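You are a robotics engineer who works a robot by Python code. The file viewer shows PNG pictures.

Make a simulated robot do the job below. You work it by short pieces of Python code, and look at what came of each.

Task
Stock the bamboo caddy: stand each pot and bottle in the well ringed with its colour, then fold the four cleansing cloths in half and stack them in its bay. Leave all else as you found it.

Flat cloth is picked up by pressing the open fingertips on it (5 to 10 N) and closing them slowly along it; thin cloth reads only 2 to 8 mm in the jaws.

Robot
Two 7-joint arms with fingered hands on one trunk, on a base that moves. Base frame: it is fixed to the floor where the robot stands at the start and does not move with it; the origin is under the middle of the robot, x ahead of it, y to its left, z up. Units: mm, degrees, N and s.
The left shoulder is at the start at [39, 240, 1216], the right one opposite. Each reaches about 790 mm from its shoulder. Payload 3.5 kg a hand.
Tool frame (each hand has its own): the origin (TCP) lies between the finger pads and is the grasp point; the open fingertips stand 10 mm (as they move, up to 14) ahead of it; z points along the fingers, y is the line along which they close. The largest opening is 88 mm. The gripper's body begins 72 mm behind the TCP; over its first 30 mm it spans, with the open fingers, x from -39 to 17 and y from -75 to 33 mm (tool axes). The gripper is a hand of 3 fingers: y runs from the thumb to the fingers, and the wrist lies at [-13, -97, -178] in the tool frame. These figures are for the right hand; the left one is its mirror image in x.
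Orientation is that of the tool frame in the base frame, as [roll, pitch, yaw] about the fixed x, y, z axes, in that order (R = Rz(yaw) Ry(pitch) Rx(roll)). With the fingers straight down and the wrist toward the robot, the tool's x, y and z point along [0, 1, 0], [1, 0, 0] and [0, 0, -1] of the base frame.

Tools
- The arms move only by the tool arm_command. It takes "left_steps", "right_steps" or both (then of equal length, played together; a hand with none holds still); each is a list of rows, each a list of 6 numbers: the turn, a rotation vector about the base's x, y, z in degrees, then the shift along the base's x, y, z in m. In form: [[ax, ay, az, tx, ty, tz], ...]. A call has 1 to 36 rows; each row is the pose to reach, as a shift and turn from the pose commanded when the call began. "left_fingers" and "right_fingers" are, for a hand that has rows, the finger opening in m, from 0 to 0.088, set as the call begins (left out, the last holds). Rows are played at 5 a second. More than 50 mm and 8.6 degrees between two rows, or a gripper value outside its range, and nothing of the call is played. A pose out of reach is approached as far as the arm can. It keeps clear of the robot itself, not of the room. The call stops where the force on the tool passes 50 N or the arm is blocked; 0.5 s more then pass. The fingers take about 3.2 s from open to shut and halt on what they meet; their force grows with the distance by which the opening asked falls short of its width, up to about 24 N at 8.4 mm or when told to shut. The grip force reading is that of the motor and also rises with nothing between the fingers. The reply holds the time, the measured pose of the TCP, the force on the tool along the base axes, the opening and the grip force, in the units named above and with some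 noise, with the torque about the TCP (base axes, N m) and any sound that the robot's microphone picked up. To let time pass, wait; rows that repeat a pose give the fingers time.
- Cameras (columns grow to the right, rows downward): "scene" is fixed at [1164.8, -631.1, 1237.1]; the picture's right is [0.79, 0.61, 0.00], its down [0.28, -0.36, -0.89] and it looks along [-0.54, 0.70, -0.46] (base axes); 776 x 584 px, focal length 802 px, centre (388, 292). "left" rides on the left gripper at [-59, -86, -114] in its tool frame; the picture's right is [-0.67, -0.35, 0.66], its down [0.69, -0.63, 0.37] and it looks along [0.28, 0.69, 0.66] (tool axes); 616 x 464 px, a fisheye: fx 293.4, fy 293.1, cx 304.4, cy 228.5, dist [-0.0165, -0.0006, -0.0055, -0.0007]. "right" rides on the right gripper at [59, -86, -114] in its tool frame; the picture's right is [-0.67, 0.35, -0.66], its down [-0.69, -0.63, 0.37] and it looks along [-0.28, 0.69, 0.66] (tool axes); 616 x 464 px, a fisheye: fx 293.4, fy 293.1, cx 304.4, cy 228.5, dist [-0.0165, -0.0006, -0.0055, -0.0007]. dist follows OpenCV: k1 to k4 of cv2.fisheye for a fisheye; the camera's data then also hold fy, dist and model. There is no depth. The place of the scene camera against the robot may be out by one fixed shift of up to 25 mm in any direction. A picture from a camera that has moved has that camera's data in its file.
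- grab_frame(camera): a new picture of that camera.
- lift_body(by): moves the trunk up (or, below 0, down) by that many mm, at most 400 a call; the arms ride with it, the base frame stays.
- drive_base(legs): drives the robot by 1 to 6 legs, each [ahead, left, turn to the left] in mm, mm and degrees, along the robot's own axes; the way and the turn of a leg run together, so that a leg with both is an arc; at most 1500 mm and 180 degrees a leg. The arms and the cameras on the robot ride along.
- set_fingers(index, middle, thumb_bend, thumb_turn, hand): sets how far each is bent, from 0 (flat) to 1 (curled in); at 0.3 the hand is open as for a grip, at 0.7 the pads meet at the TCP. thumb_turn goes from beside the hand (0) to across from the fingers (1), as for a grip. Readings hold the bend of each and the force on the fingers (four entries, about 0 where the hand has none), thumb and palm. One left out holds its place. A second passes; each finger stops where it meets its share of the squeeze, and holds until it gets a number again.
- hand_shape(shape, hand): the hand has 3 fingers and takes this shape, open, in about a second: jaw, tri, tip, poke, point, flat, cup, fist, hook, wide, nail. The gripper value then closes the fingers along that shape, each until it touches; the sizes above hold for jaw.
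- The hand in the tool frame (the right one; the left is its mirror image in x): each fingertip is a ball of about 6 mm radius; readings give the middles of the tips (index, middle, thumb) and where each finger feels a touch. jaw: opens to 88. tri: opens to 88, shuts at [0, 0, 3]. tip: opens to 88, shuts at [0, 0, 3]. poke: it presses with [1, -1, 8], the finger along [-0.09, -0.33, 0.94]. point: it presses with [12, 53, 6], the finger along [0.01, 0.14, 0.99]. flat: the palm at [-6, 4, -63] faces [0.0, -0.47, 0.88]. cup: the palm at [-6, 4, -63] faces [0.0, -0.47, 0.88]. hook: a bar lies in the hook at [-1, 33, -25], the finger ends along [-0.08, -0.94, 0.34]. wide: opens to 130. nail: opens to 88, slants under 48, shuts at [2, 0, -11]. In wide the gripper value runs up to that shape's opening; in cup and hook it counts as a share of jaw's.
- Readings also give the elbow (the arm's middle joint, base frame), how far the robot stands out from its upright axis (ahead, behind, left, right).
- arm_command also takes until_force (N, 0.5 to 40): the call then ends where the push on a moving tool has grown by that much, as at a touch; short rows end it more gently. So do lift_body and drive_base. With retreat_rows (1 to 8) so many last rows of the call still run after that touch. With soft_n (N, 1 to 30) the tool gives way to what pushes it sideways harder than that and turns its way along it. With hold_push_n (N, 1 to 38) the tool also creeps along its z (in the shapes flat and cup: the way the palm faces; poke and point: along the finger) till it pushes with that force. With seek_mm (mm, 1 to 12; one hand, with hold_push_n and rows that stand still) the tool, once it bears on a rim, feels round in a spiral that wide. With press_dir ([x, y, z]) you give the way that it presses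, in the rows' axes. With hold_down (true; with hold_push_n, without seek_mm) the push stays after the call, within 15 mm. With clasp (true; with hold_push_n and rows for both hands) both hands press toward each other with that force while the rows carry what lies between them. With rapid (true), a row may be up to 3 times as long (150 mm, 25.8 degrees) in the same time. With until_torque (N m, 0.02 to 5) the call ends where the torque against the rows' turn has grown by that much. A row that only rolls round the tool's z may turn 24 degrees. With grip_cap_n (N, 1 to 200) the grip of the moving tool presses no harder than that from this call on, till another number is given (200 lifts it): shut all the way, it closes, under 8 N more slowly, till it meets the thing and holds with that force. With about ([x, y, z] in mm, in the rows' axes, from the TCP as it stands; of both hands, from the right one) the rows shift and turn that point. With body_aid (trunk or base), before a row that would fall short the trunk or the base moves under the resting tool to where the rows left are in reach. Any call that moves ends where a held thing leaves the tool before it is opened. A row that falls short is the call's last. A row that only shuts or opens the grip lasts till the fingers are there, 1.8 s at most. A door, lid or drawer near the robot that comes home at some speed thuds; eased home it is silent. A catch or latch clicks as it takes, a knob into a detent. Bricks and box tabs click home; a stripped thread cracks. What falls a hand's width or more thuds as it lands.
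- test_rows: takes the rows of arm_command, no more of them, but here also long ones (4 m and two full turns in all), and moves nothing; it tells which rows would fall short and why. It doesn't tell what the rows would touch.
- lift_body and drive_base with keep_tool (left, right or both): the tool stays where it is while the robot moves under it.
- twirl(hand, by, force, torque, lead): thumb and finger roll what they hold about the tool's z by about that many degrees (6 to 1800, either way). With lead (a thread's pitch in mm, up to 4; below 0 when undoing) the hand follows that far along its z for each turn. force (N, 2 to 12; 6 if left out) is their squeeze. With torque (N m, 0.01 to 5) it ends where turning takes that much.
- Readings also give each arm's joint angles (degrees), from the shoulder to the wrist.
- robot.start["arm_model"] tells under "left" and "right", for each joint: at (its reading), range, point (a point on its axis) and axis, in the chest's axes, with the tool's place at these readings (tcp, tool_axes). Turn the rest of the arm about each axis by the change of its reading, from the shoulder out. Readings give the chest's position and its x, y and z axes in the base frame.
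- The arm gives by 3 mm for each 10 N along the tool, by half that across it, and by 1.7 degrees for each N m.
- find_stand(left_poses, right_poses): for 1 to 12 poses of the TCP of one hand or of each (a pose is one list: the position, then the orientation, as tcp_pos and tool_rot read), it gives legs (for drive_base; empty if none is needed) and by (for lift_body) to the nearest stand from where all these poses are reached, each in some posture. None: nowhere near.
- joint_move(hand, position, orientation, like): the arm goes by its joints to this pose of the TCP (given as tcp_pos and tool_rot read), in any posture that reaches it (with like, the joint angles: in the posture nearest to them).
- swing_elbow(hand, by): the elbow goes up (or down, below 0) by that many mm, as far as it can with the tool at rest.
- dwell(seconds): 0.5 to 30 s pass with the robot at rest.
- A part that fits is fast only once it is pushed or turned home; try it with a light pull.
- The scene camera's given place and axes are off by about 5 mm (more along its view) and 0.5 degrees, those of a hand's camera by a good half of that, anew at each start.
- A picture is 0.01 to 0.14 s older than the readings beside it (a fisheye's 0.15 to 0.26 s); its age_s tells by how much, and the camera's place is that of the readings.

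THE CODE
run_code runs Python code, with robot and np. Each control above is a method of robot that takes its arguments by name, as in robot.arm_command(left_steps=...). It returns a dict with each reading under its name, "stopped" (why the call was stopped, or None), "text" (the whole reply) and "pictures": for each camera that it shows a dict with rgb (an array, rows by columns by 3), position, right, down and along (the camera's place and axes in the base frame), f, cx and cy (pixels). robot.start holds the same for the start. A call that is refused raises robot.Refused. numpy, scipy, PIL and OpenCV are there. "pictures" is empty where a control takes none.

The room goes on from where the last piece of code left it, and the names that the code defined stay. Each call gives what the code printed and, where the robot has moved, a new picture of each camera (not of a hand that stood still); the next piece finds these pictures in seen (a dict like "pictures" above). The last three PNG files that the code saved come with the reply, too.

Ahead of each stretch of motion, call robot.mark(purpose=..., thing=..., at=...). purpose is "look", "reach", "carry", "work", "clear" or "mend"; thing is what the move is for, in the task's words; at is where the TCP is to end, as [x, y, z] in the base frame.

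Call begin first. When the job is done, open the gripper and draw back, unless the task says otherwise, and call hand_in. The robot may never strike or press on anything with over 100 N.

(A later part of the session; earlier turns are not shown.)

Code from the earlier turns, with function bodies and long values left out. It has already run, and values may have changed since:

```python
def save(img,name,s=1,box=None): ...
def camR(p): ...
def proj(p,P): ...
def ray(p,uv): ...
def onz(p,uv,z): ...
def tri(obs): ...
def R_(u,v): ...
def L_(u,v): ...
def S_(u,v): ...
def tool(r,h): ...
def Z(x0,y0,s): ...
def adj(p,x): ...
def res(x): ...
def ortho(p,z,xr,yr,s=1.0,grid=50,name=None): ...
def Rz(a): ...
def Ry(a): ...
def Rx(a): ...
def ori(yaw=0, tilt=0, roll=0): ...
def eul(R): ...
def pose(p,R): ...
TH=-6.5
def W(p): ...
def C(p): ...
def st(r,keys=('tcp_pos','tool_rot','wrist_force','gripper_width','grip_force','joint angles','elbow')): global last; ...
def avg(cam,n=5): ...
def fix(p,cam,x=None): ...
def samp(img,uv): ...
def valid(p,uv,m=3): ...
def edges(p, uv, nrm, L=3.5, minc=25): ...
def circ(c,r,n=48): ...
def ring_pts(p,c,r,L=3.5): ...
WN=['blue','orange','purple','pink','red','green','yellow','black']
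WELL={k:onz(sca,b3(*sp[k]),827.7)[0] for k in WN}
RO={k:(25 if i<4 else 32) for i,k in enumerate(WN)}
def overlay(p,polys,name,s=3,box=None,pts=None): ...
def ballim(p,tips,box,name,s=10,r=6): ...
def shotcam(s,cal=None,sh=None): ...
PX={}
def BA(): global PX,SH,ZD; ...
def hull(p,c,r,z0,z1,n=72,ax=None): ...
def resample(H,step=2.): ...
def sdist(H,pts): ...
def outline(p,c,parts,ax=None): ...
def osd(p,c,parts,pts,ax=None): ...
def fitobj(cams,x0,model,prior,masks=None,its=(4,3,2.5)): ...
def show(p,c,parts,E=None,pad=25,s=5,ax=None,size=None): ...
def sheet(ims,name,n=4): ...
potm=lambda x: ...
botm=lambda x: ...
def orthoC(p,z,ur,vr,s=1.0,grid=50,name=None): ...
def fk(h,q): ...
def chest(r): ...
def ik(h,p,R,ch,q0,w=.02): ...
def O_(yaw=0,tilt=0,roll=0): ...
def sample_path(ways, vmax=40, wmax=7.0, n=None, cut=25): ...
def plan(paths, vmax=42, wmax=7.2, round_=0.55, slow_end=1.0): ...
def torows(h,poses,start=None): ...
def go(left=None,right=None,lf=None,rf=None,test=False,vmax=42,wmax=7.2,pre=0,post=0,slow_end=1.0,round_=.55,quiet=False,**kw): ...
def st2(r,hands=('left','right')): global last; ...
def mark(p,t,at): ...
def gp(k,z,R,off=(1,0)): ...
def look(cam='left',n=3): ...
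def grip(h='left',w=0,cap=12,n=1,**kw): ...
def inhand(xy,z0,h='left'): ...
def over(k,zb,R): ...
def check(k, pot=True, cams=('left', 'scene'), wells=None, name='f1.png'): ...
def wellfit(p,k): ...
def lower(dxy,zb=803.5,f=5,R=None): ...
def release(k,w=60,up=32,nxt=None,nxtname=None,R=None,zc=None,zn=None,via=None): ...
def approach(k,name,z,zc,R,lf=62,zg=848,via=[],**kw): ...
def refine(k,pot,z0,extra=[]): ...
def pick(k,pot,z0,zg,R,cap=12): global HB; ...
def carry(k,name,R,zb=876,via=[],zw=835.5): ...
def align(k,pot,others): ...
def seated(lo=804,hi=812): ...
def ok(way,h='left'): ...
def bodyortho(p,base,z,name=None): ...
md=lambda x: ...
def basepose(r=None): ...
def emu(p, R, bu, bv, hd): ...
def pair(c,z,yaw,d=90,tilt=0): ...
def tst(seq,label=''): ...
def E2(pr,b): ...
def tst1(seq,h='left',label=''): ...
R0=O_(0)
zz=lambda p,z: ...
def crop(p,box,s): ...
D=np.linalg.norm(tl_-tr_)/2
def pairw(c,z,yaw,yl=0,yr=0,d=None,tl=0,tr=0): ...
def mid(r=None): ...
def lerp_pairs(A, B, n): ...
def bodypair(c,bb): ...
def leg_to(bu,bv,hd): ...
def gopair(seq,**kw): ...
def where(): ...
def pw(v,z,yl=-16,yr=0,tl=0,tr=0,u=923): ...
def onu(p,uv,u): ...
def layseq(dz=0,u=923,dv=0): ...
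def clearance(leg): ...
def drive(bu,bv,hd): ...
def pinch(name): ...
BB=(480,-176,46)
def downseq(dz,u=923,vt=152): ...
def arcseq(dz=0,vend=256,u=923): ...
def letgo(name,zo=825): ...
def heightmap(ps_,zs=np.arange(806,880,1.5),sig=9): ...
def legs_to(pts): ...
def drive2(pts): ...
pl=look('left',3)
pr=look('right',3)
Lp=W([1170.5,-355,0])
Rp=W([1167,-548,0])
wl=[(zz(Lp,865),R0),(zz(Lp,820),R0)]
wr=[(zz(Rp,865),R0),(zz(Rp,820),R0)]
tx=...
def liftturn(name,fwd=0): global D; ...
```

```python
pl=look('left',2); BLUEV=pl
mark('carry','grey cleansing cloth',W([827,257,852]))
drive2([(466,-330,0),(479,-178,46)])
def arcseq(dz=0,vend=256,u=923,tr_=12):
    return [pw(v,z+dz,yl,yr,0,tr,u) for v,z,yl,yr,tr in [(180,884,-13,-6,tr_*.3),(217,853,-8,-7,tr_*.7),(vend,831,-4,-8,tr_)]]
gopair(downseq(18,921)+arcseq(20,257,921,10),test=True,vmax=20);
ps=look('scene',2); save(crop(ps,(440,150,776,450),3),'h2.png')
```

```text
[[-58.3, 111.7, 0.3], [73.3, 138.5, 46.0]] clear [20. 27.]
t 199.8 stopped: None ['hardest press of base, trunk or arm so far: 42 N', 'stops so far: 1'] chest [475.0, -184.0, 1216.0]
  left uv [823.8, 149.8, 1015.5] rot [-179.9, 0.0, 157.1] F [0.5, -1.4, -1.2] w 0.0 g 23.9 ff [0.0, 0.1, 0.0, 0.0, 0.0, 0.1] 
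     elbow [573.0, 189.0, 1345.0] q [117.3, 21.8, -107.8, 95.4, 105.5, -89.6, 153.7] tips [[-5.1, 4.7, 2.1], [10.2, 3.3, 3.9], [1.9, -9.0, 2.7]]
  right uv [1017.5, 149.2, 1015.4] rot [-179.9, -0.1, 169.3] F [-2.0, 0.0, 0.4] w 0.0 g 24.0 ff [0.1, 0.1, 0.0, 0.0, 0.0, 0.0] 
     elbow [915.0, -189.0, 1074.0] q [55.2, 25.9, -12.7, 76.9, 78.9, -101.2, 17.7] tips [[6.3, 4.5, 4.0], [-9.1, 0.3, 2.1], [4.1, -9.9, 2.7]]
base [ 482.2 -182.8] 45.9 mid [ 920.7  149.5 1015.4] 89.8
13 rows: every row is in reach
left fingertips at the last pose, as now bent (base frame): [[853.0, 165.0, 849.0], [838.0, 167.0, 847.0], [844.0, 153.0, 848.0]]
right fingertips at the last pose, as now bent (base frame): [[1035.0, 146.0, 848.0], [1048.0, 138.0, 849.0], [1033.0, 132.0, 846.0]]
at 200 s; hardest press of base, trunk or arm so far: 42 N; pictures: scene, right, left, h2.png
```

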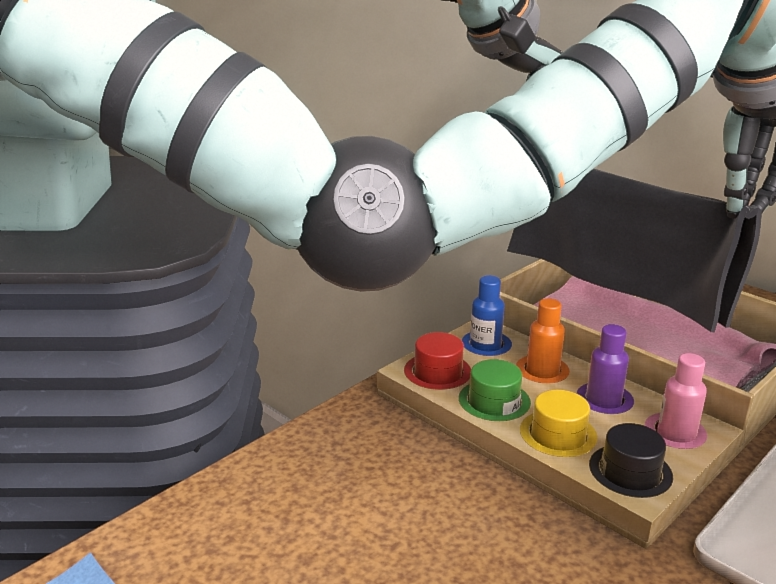

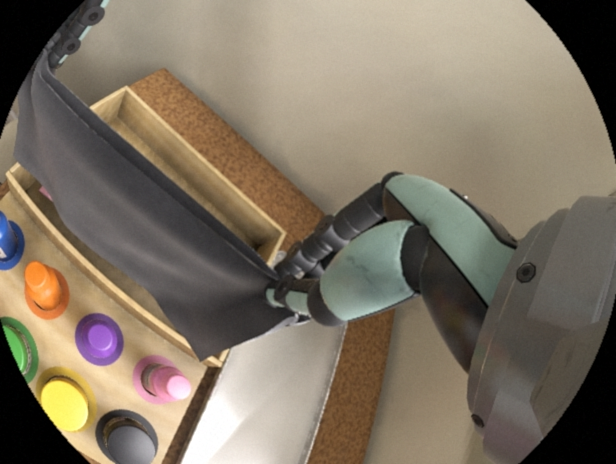

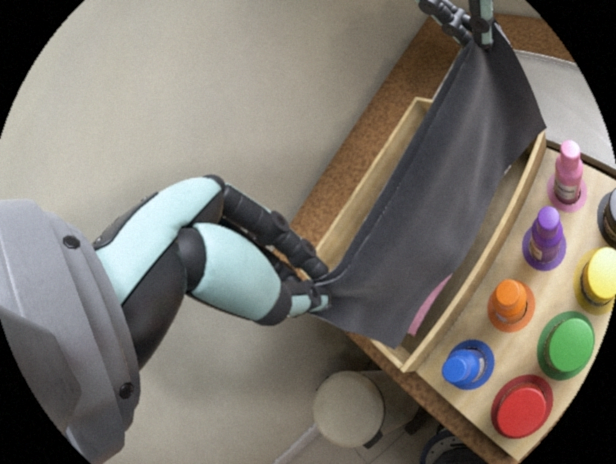

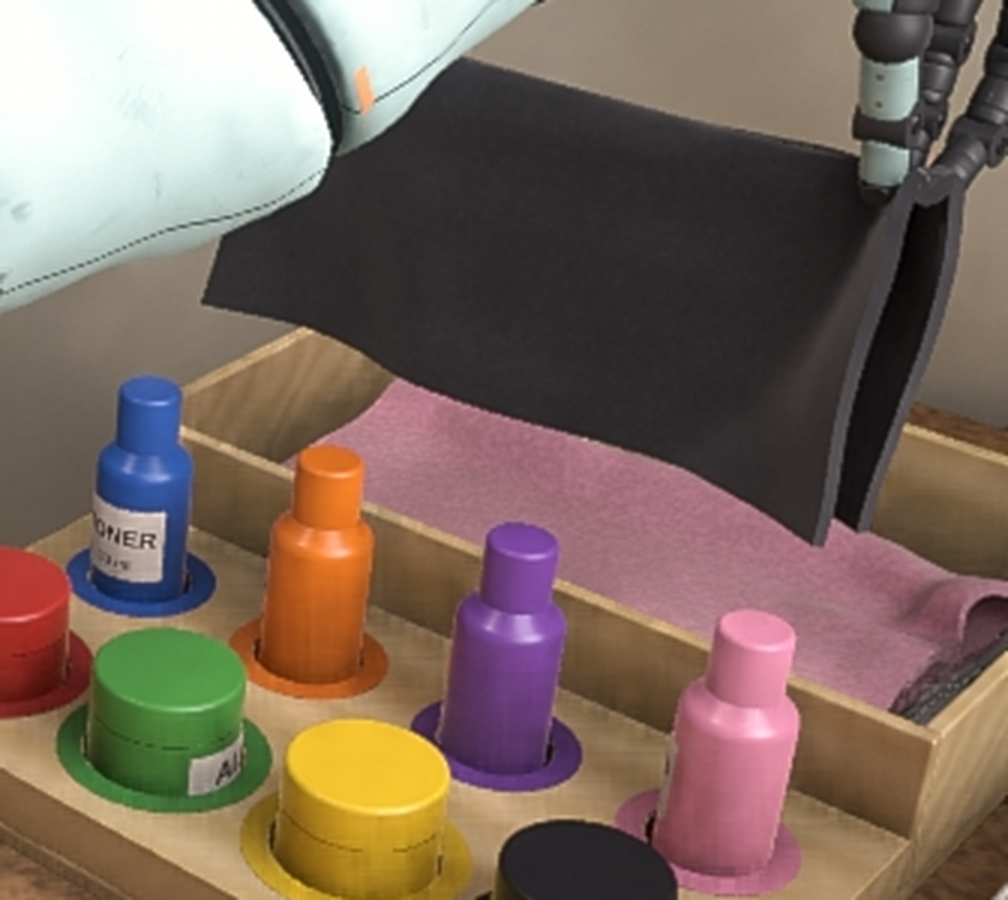

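```python
mark('work','grey cleansing cloth',W([826,258,852]))
gopair(downseq(19,922,155)+arcseq(21,258,922,10),vmax=20,round_=.4); where()
pl=look('left',2); pr=look('right',2)
save(np.hstack([orthoC(p,841,(760,1090),(100,330),2.5) for p in (pl,pr)]),'h3.png')
```

```text
t 203.4 stopped: None ["left joints allow a turn about the tool's z of: [150.0, -40.0]", "right joints allow a turn about the tool's z of: [0.0, 0.0]", 'hardest press of base, trunk or arm so far: 42 N', 'stops so far: 1'] chest [475.0, -185.0, 1216.0]
  left uv [825.3, 258.0, 852.3] rot [179.7, 0.0, 169.5] F [0.9, -2.3, -0.4] w 0.0 g 23.3 ff [0.1, 0.0, 0.0, 0.1, 0.1, 0.0] 
     elbow [581.0, 209.0, 1209.0] q [94.0, 15.4, -115.9, 68.7, 91.0, -79.7, 149.6] tips [[-6.2, 3.9, 2.3], [9.6, 3.1, 5.3], [1.9, -9.0, 2.7]]
  right uv [1019.9, 258.9, 850.7] rot [170.1, 0.1, 165.7] F [-2.5, -0.3, 1.4] w 0.0 g 24.0 ff [0.0, 0.0, 0.0, 0.0, 0.0, 0.0] 
     elbow [854.0, -91.0, 1105.0] q [67.6, 7.2, -12.7, 16.4, 66.6, -42.5, -33.1] tips [[6.3, 4.5, 4.0], [-9.1, 0.3, 2.1], [4.1, -9.9, 2.7]]
base [ 482.2 -182.9] 45.9 mid [922.6 258.5 851.5] 90.3
at 203 s; hardest press of base, trunk or arm so far: 42 N; pictures: scene, right, left, h3.png
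```

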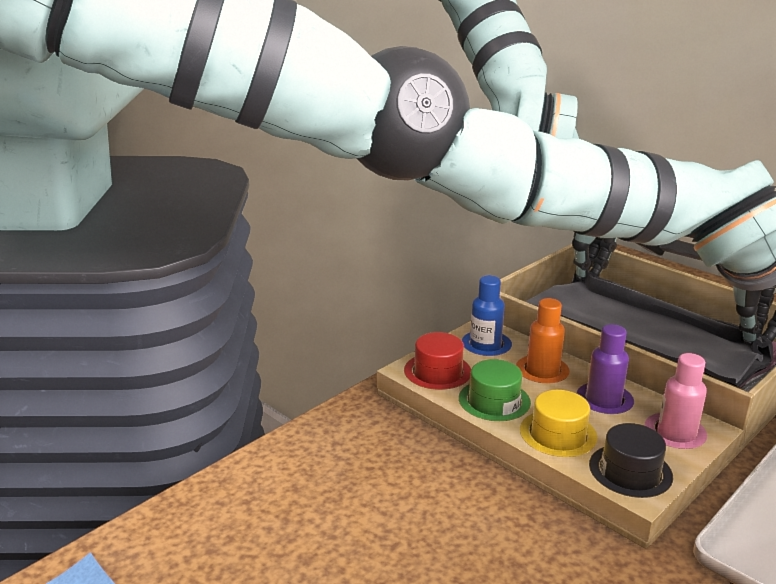

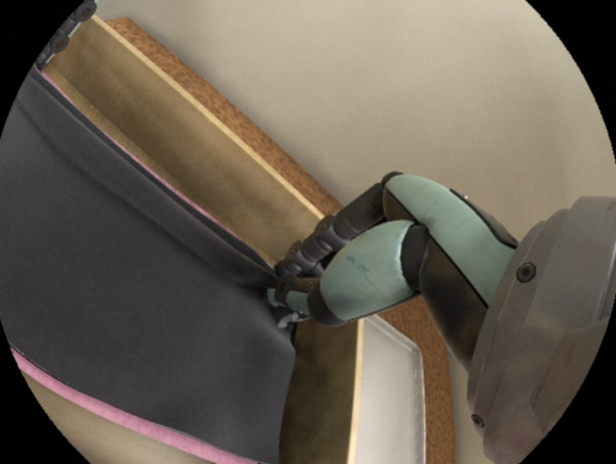

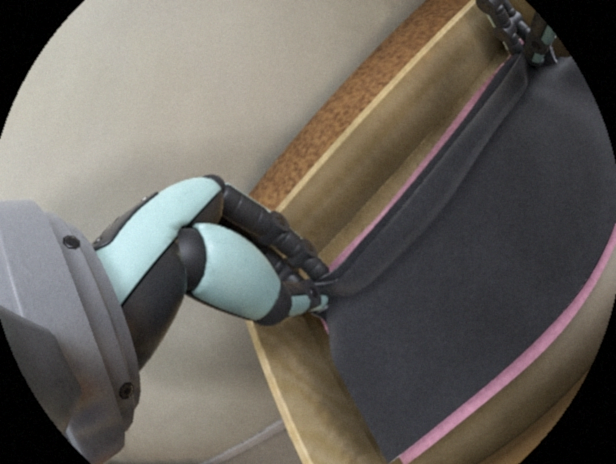

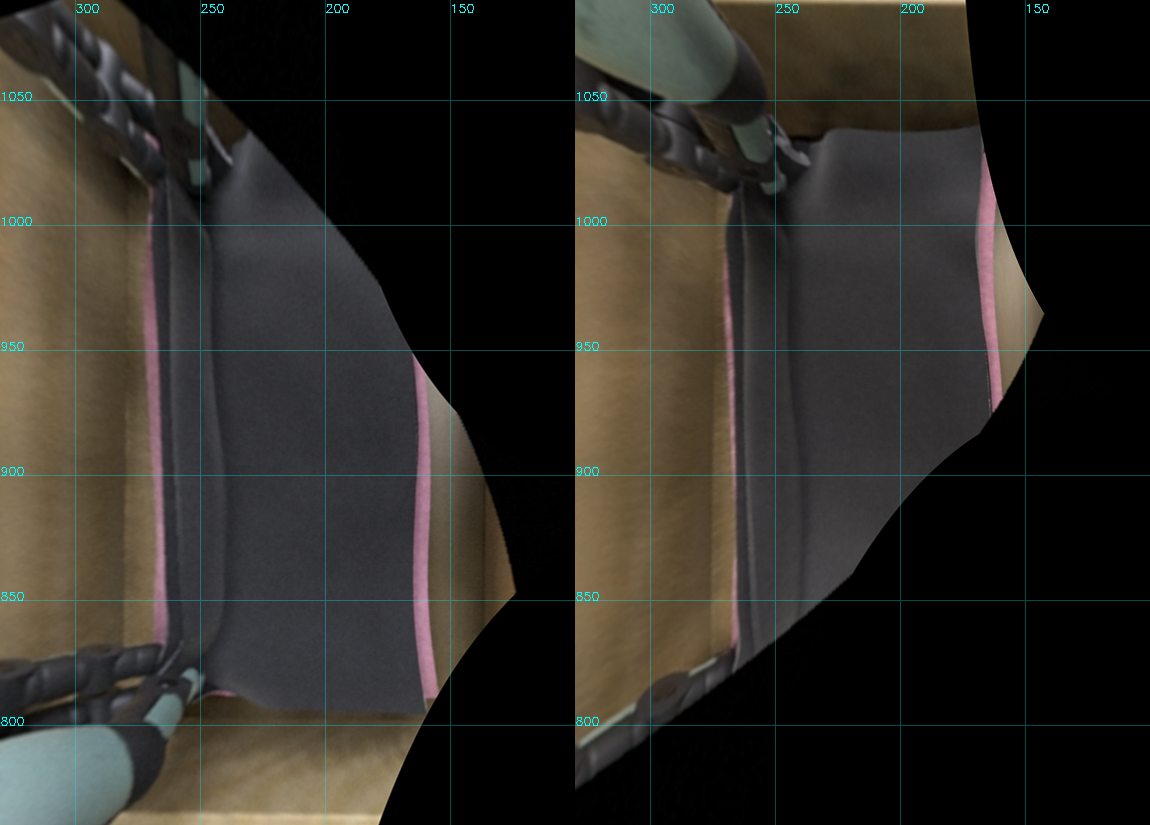

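```python
letgo('grey cleansing cloth',842)
save(orthoC(BLUEV,805,(740,1060),(-620,-290),2.5),'h1.png')
```

```text
t 204.8 stopped: None ["left joints allow a turn about the tool's z of: [150.0, -40.0]", "right joints allow a turn about the tool's z of: [0.0, 0.0]", 'hardest press of base, trunk or arm so far: 42 N', 'stops so far: 1'] chest [475.0, -184.0, 1216.0]
  left uv [825.0, 258.1, 852.2] rot [179.8, 0.0, 169.5] F [-0.7, -1.8, -0.6] w 30.9 g 0.1 ff [0.1, 0.1, 0.0, 0.0, 0.0, 0.1] 
     elbow [581.0, 209.0, 1209.0] q [94.0, 15.4, -115.9, 68.8, 91.0, -79.7, 149.7] tips [[-4.9, 21.3, 3.3], [9.1, 20.9, 3.2], [-0.5, -22.2, 2.4]]
  right uv [1020.0, 259.3, 850.9] rot [170.1, 0.1, 165.7] F [-0.8, -0.2, 0.8] w 30.9 g 0.0 ff [0.0, 0.0, 0.0, 0.0, 0.1, 0.0] 
     elbow [854.0, -91.0, 1105.0] q [67.6, 7.2, -12.7, 16.4, 66.6, -42.5, -33.2] tips [[4.7, 20.8, 3.0], [-8.5, 21.7, 4.4], [0.3, -22.0, 2.1]]
t 206.8 stopped: None ["left joints allow a turn about the tool's z of: [60.0, -50.0]", "right joints allow a turn about the tool's z of: [40.0, -50.0]", 'hardest press of base, trunk or arm so far: 42 N', 'stops so far: 1'] chest [475.0, -184.0, 1216.0]
  left uv [838.5, 214.2, 945.4] rot [-179.9, 0.2, 151.5] F [-1.0, -1.0, -0.9] w 30.9 g 0.0 ff [0.0, 0.0, 0.1, 0.1, 0.0, 0.1] 
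     elbow [567.0, 222.0, 1285.0] q [105.5, 23.3, -111.2, 86.8, 89.3, -78.4, 140.9] tips [[-4.9, 21.3, 3.3], [9.1, 20.9, 3.2], [-0.5, -22.2, 2.4]]
  right uv [1005.9, 213.7, 946.4] rot [179.6, 0.0, 151.3] F [-0.9, 0.4, 0.0] w 30.9 g 0.0 ff [0.1, 0.0, 0.1, 0.0, 0.0, 0.0] 
     elbow [875.0, -145.0, 1060.0] q [56.5, 14.6, -16.9, 64.1, 52.0, -84.2, 28.0] tips [[4.7, 20.8, 3.0], [-8.5, 21.7, 4.4], [0.3, -22.0, 2.1]]
at 207 s; hardest press of base, trunk or arm so far: 42 N; pictures: scene, right, left, h3.png, h2.png, h1.png
```

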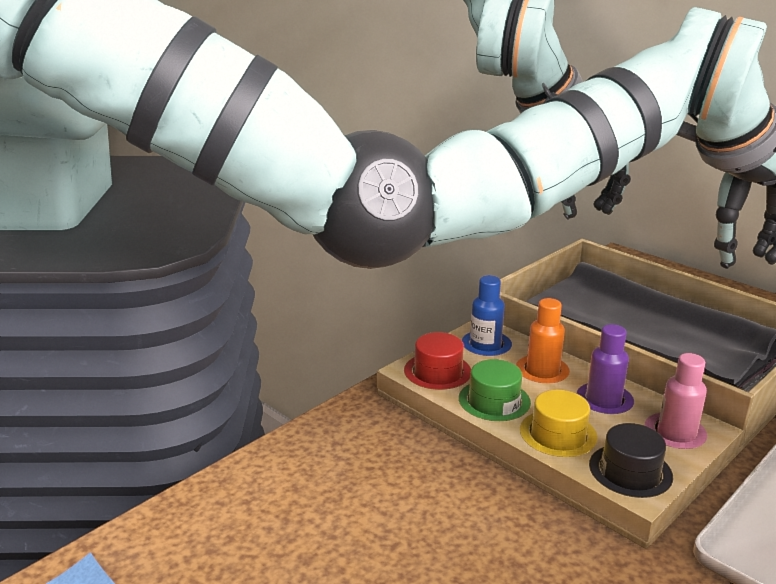

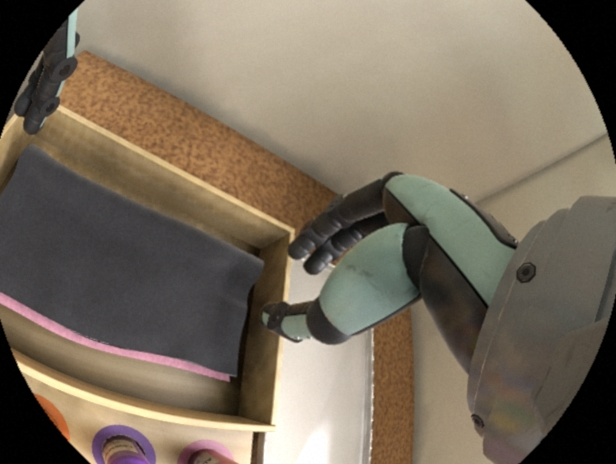

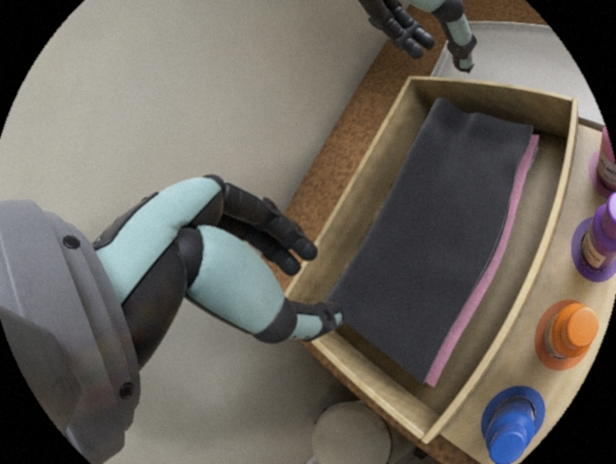

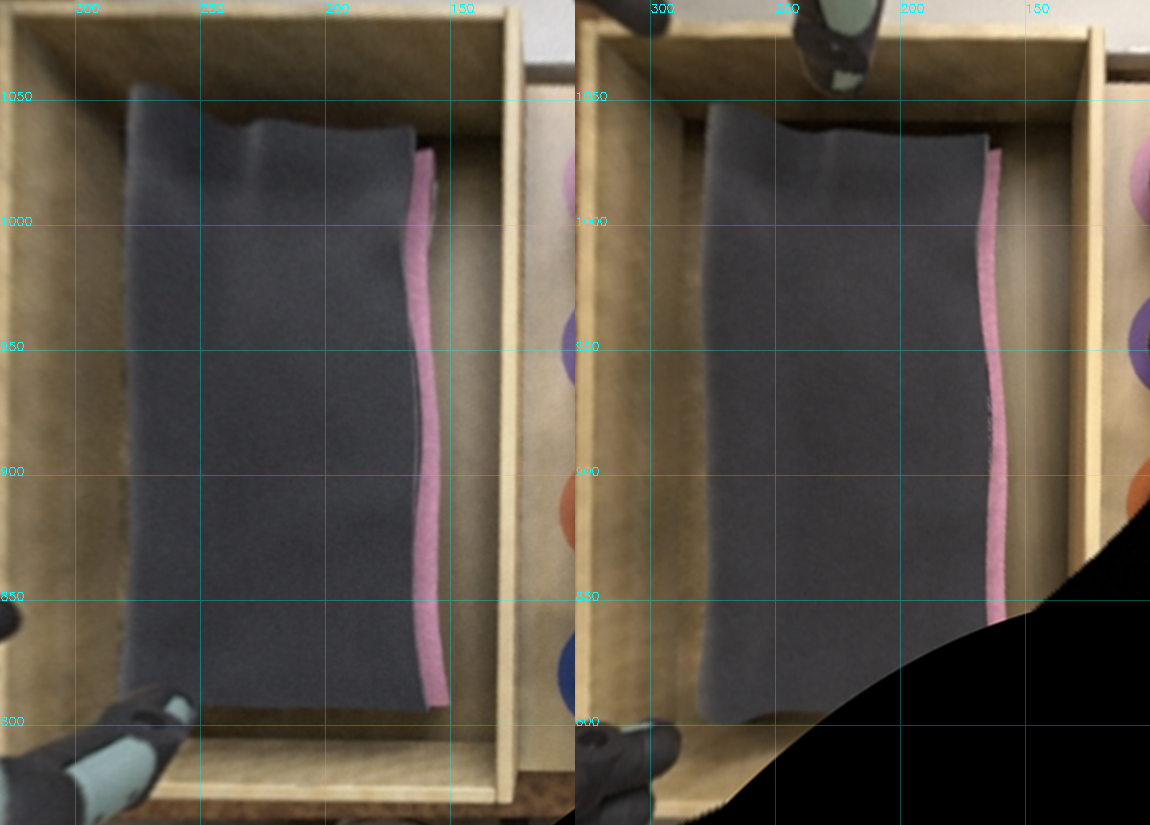

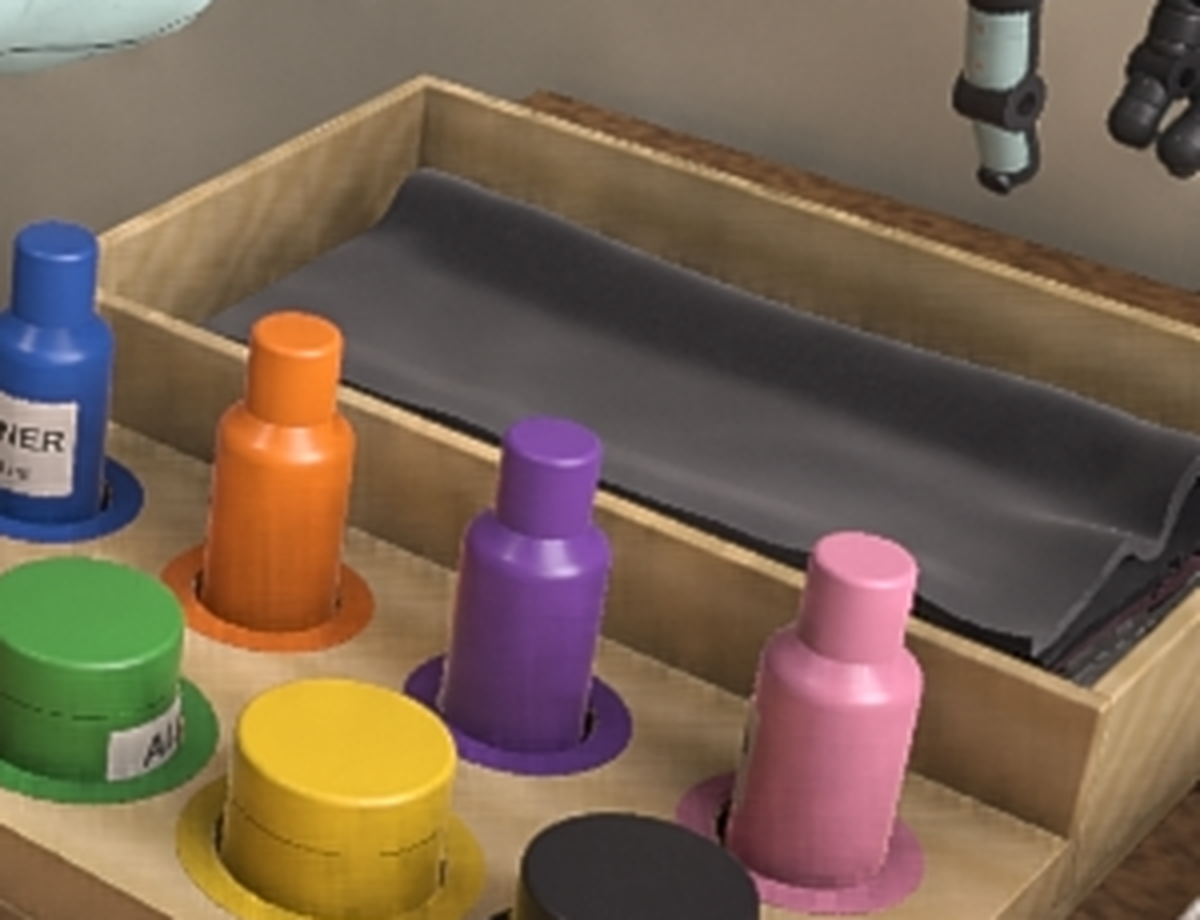

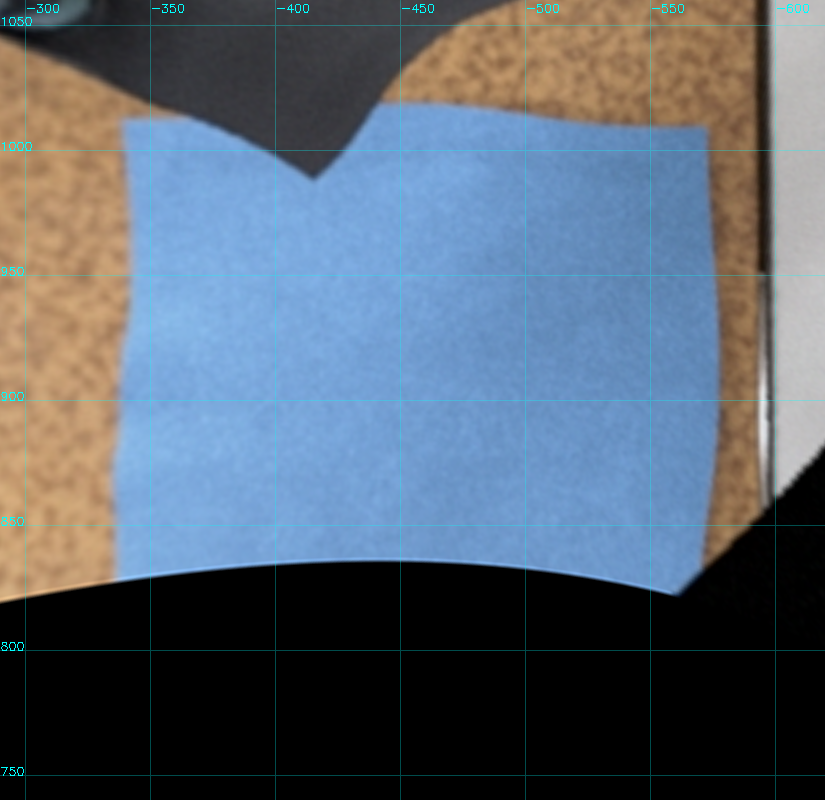

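```python
pl=look('left',8); pr=look('right',8); ps=look('scene',4)
h2=Z(476,220,4)
for nm,obs in {'fold far':[(pl,(437,98)),(pr,(263,261))],'fold near':[(ps,h2(421,170)),(pr,(29,145))],'hem far':[(pl,(534,126)),(pr,(237,376)),(ps,h2(1035,642))],'hem near':[(pl,(422,382)),(ps,h2(205,322))]}.items():
    X,e=tri(obs); print(nm,np.round(C(X)),e)
heightmap([pl,pr])
mark('reach','blue cleansing cloth',W([894,-360,812]))
print(legs_to([(465,-375,0)]))
drive2([(465,-375,0)])
pl=look('left',3); pr=look('right',3); ps=look('scene',2)
save(np.hstack([orthoC(p,805,(740,1060),(-620,-290),1.7) for p in (pl,pr,ps)]),'h3.png')
```

```text
fold far [1038.  264.  861.] [1.4, 1.4]
fold near [807. 274. 851.] [0.7, 0.7]
hem far [1037.  164.  844.] [1.5, 1.4, 1.0]
hem near [808. 161. 844.] [2.0, 2.0]
   v: [270, 255, 240, 225, 210, 195, 180, 165]
1030 ['850', '854', '864', '852', '857', '852', '852', '826']
1008 ['845', '846', '845', '844', '845', '854', '836', '826']
986 ['838', '848', '845', '844', '844', '844', '838', '826']
964 ['834', '846?', '846?', '845?', '845?', '845', '830', '826']
942 ['833', '845?', '845?', '842?', '844?', '844', '828', '827']
920 ['839', '845', '844?', '842?', '844?', '845', '830', '826']
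898 ['834', '845?', '844?', '844?', '844', '844', '833', '830']
876 ['836', '844?', '844?', '844?', '844', '845', '838', '834']
854 ['846', '852', '862?', '842?', '842', '842', '838', '826']
832 ['844', '850?', '848?', '845?', '845?', '824?', '832?', '828?']
810 ['842?', '878?', '876?', '848?', '880?', '815?', '806?', '838?']
([[-93.2, -174.8, -45.9]], array([15., 33.]))
[[-93.2, -174.8, -45.9]] clear [15. 33.]
t 209.2 stopped: None ['hardest press of base, trunk or arm so far: 42 N', 'stops so far: 1'] chest [454.0, -375.0, 1216.0]
  left uv [994.2, -365.4, 945.4] rot [-179.9, 0.1, 104.8] F [-1.1, -0.1, 0.1] w 30.9 g 0.0 ff [0.0, 0.1, 0.0, 0.0, 0.0, 0.1] 
     elbow [813.0, -160.0, 1285.0] q [105.4, 23.4, -111.2, 86.8, 89.2, -78.3, 140.8] tips [[-4.9, 21.3, 3.3], [9.1, 20.9, 3.2], [-0.5, -22.2, 2.4]]
  right uv [1108.8, -487.4, 946.1] rot [179.7, -0.1, 104.5] F [0.3, 1.8, 0.1] w 30.9 g 0.2 ff [0.0, 0.0, 0.0, 0.0, 0.0, 0.0] 
     elbow [759.0, -634.0, 1061.0] q [56.8, 14.4, -17.0, 63.4, 51.9, -84.0, 27.9] tips [[4.7, 20.8, 3.0], [-8.5, 21.7, 4.4], [0.3, -22.0, 2.1]]
base [ 458.  -372.2] -1.0 mid [1051.5 -426.4  945.7] 43.2
at 209 s; hardest press of base, trunk or arm so far: 42 N; pictures: scene, right, left, h3.png
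```

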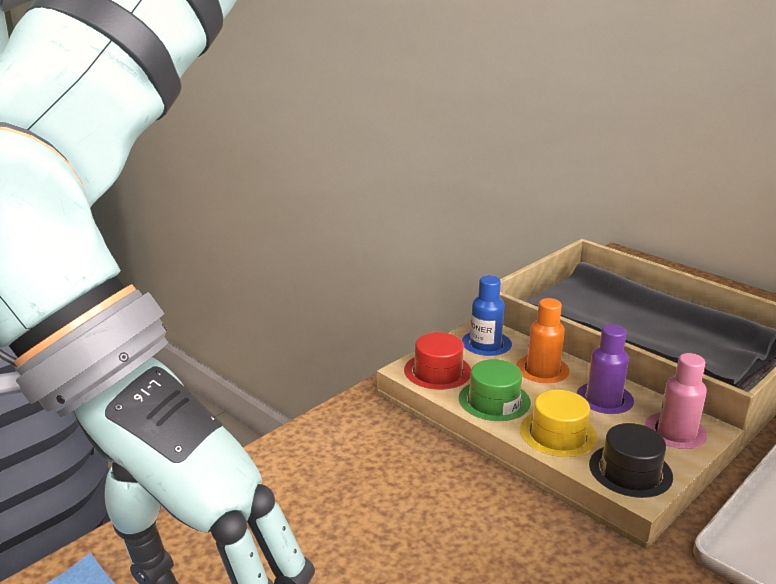

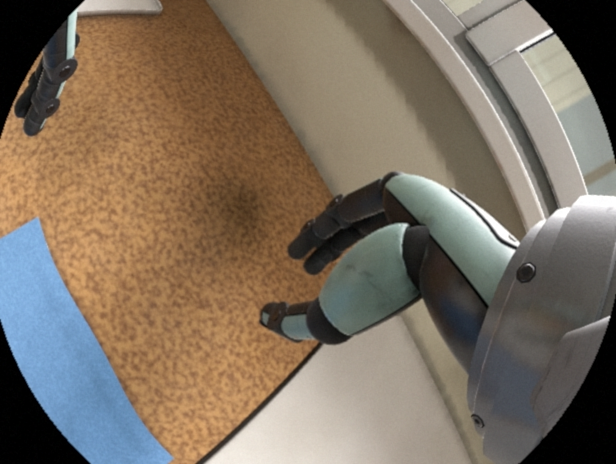

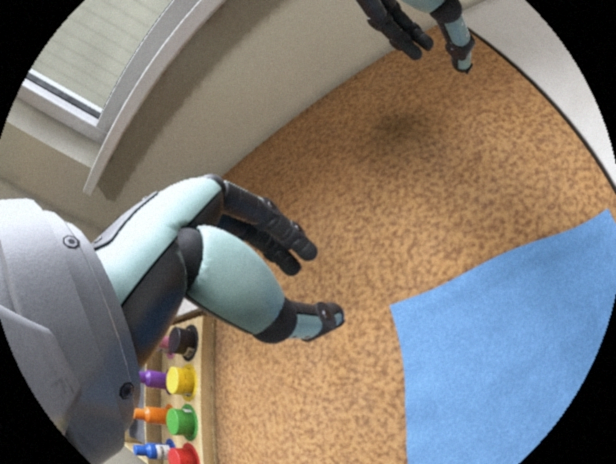

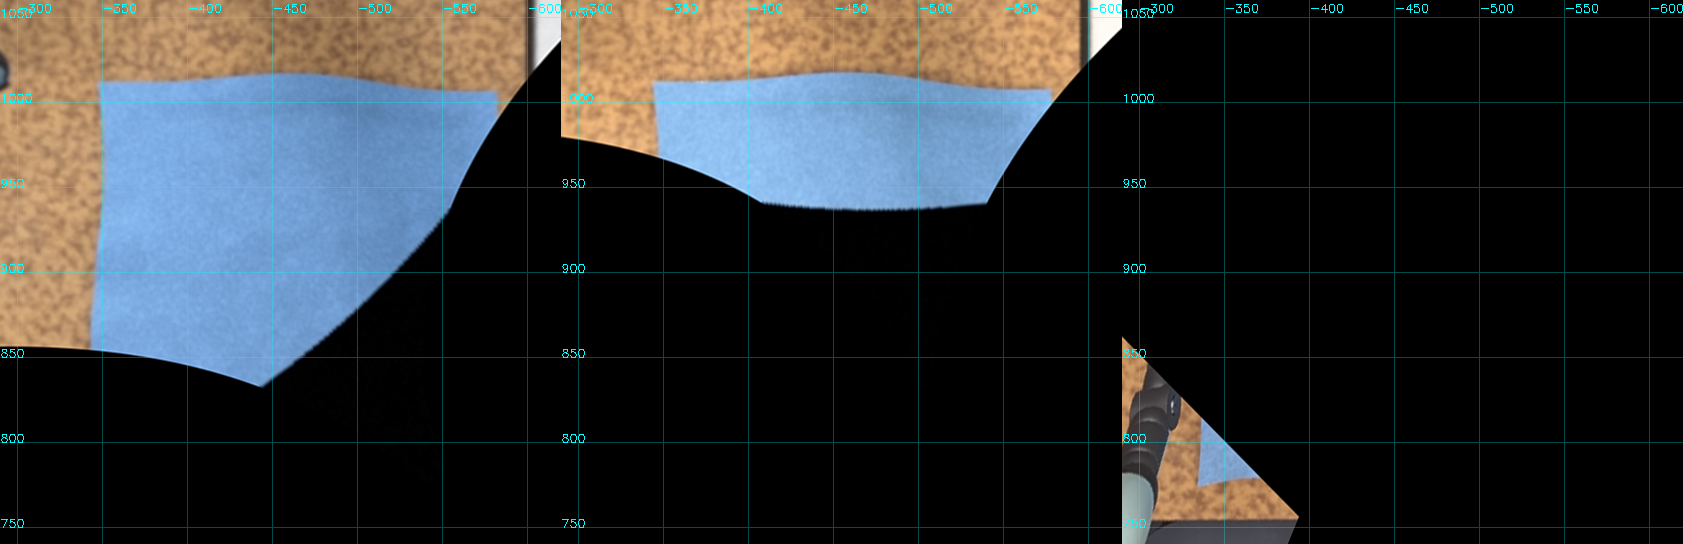

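```python
g=robot.grab_frame(camera='left'); print(g['text'])
t,Rt=tool(last,'left'); tips=t+np.array(last['left_fingertips'])@Rt.T
print(np.round(proj(ps,tips),1))
a=overlay(pl,[circ(WELL[k],RO[k]) for k in WN]+[np.array(list(PX.values()))],None,5,(120,300,260,464))
save(a,'h1.png')
save(np.hstack([orthoC(p,802,(900,1450),(-650,100),1.2) for p in (pl,pr)]),'h3.png')
save(ballim(ps,tips,(100,440,340,584),None,4),'h2.png')
```

```text
taken
[[238.1 639.1]
 [253.6 615.7]
 [165.4 600.5]]
at 209 s; hardest press of base, trunk or arm so far: 42 N; pictures: h1.png, h3.png, h2.png
```

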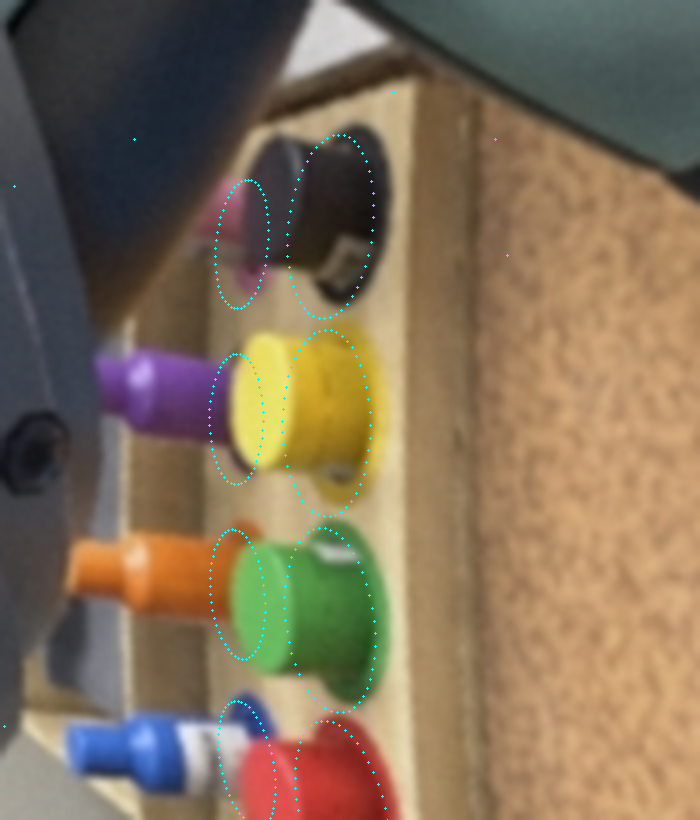

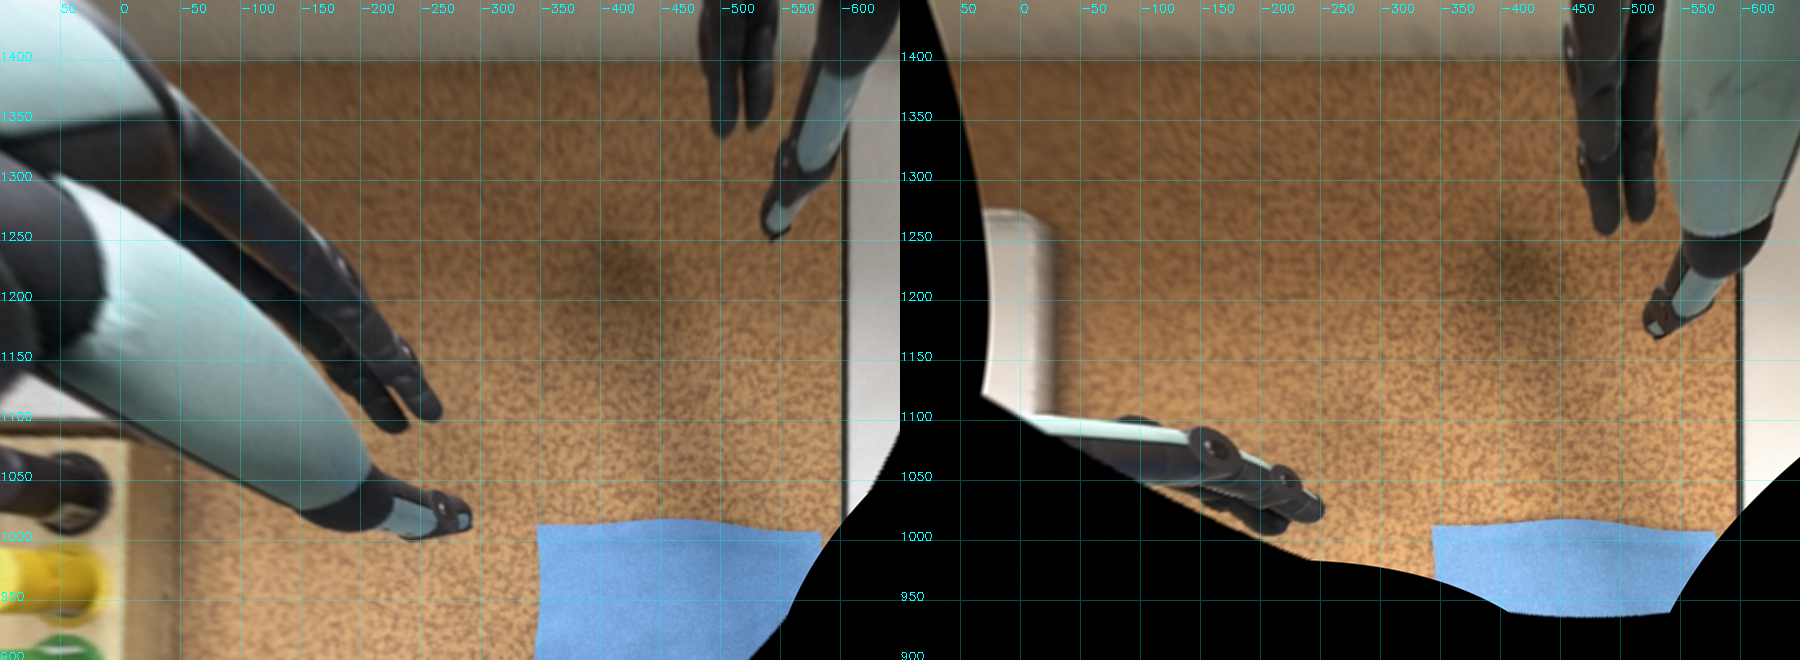

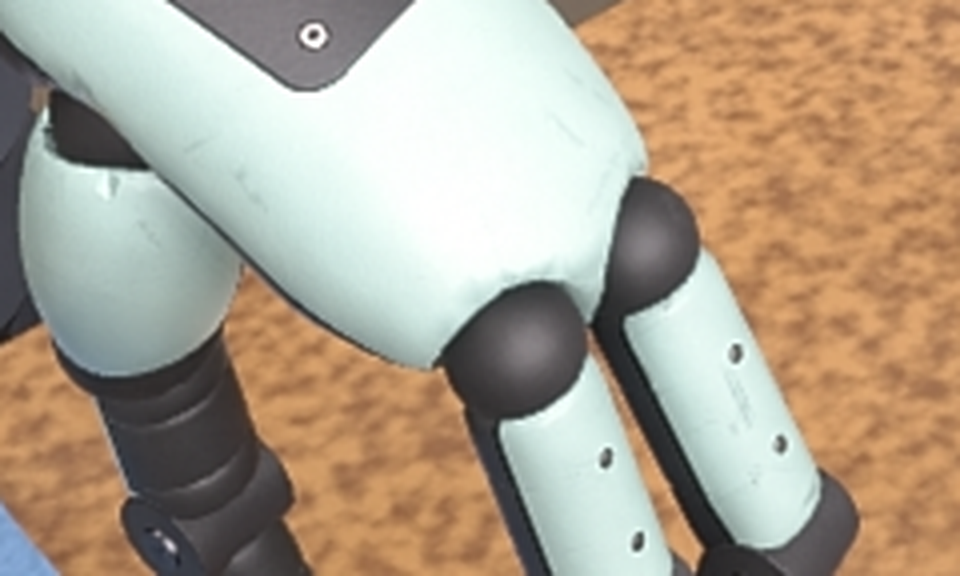

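```python
Lp=W([895,-359,0]); Rp=W([891,-553,0])
wl=[(zz(Lp,880),R0),(zz(Lp,835),R0)]; wr=[(zz(Rp,880),R0),(zz(Rp,835),R0)]
tx=robot.test_rows(left_steps=torows('left',wl+[(zz(Lp,808),R0)]),right_steps=torows('right',wr+[(zz(Rp,808),R0)]))['text']; print(tx); assert 'every row' in tx
mark('reach','blue cleansing cloth',zz(Lp,812))
go(left=wl,right=wr,lf=42,rf=42,slow_end=1.5,post=1,vmax=38)
pl=look('left',3); pr=look('right',3)
save(np.hstack([orthoC(p,805,(740,1060),(-620,-290),2.2) for p in (pl,pr)]),'h3.png')
```

```text
every row is in reach
left fingertips at the last pose, as now bent (base frame): [[869.0, -464.0, 805.0], [871.0, -450.0, 805.0], [827.0, -454.0, 806.0]]
right fingertips at the last pose, as now bent (base frame): [[845.0, -646.0, 805.0], [843.0, -660.0, 804.0], [802.0, -647.0, 806.0]]
t 211.7 stopped: None ["left joints allow a turn about the tool's z of: [250.0, -30.0]", "right joints allow a turn about the tool's z of: [50.0, -290.0]", 'hardest press of base, trunk or arm so far: 42 N', 'stops so far: 1'] chest [454.0, -372.0, 1217.0]
  left uv [895.0, -357.6, 834.8] rot [-180.0, 0.1, 83.5] F [-1.6, -0.7, -0.6] w 41.1 g 0.0 ff [0.1, 0.0, 0.0, 0.0, 0.0, 0.1] 
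     elbow [818.0, -141.0, 1217.0] q [93.4, 22.7, -118.1, 103.1, 58.2, -74.7, 149.8] tips [[-4.6, 26.7, 2.8], [9.3, 27.7, 3.0], [0.2, -28.8, 1.4]]
  right uv [890.7, -551.7, 835.1] rot [180.0, 0.2, 83.3] F [0.8, 0.2, 0.9] w 41.4 g 0.1 ff [0.0, 0.1, 0.0, 0.1, 0.0, 0.0] 
     elbow [551.0, -696.0, 931.0] q [10.7, 18.4, -21.4, 114.9, 31.5, -96.1, 58.1] tips [[4.6, 27.3, 3.0], [-8.9, 26.8, 3.9], [0.1, -28.0, 1.7]]
at 212 s; hardest press of base, trunk or arm so far: 42 N; pictures: scene, right, left, h3.png
```

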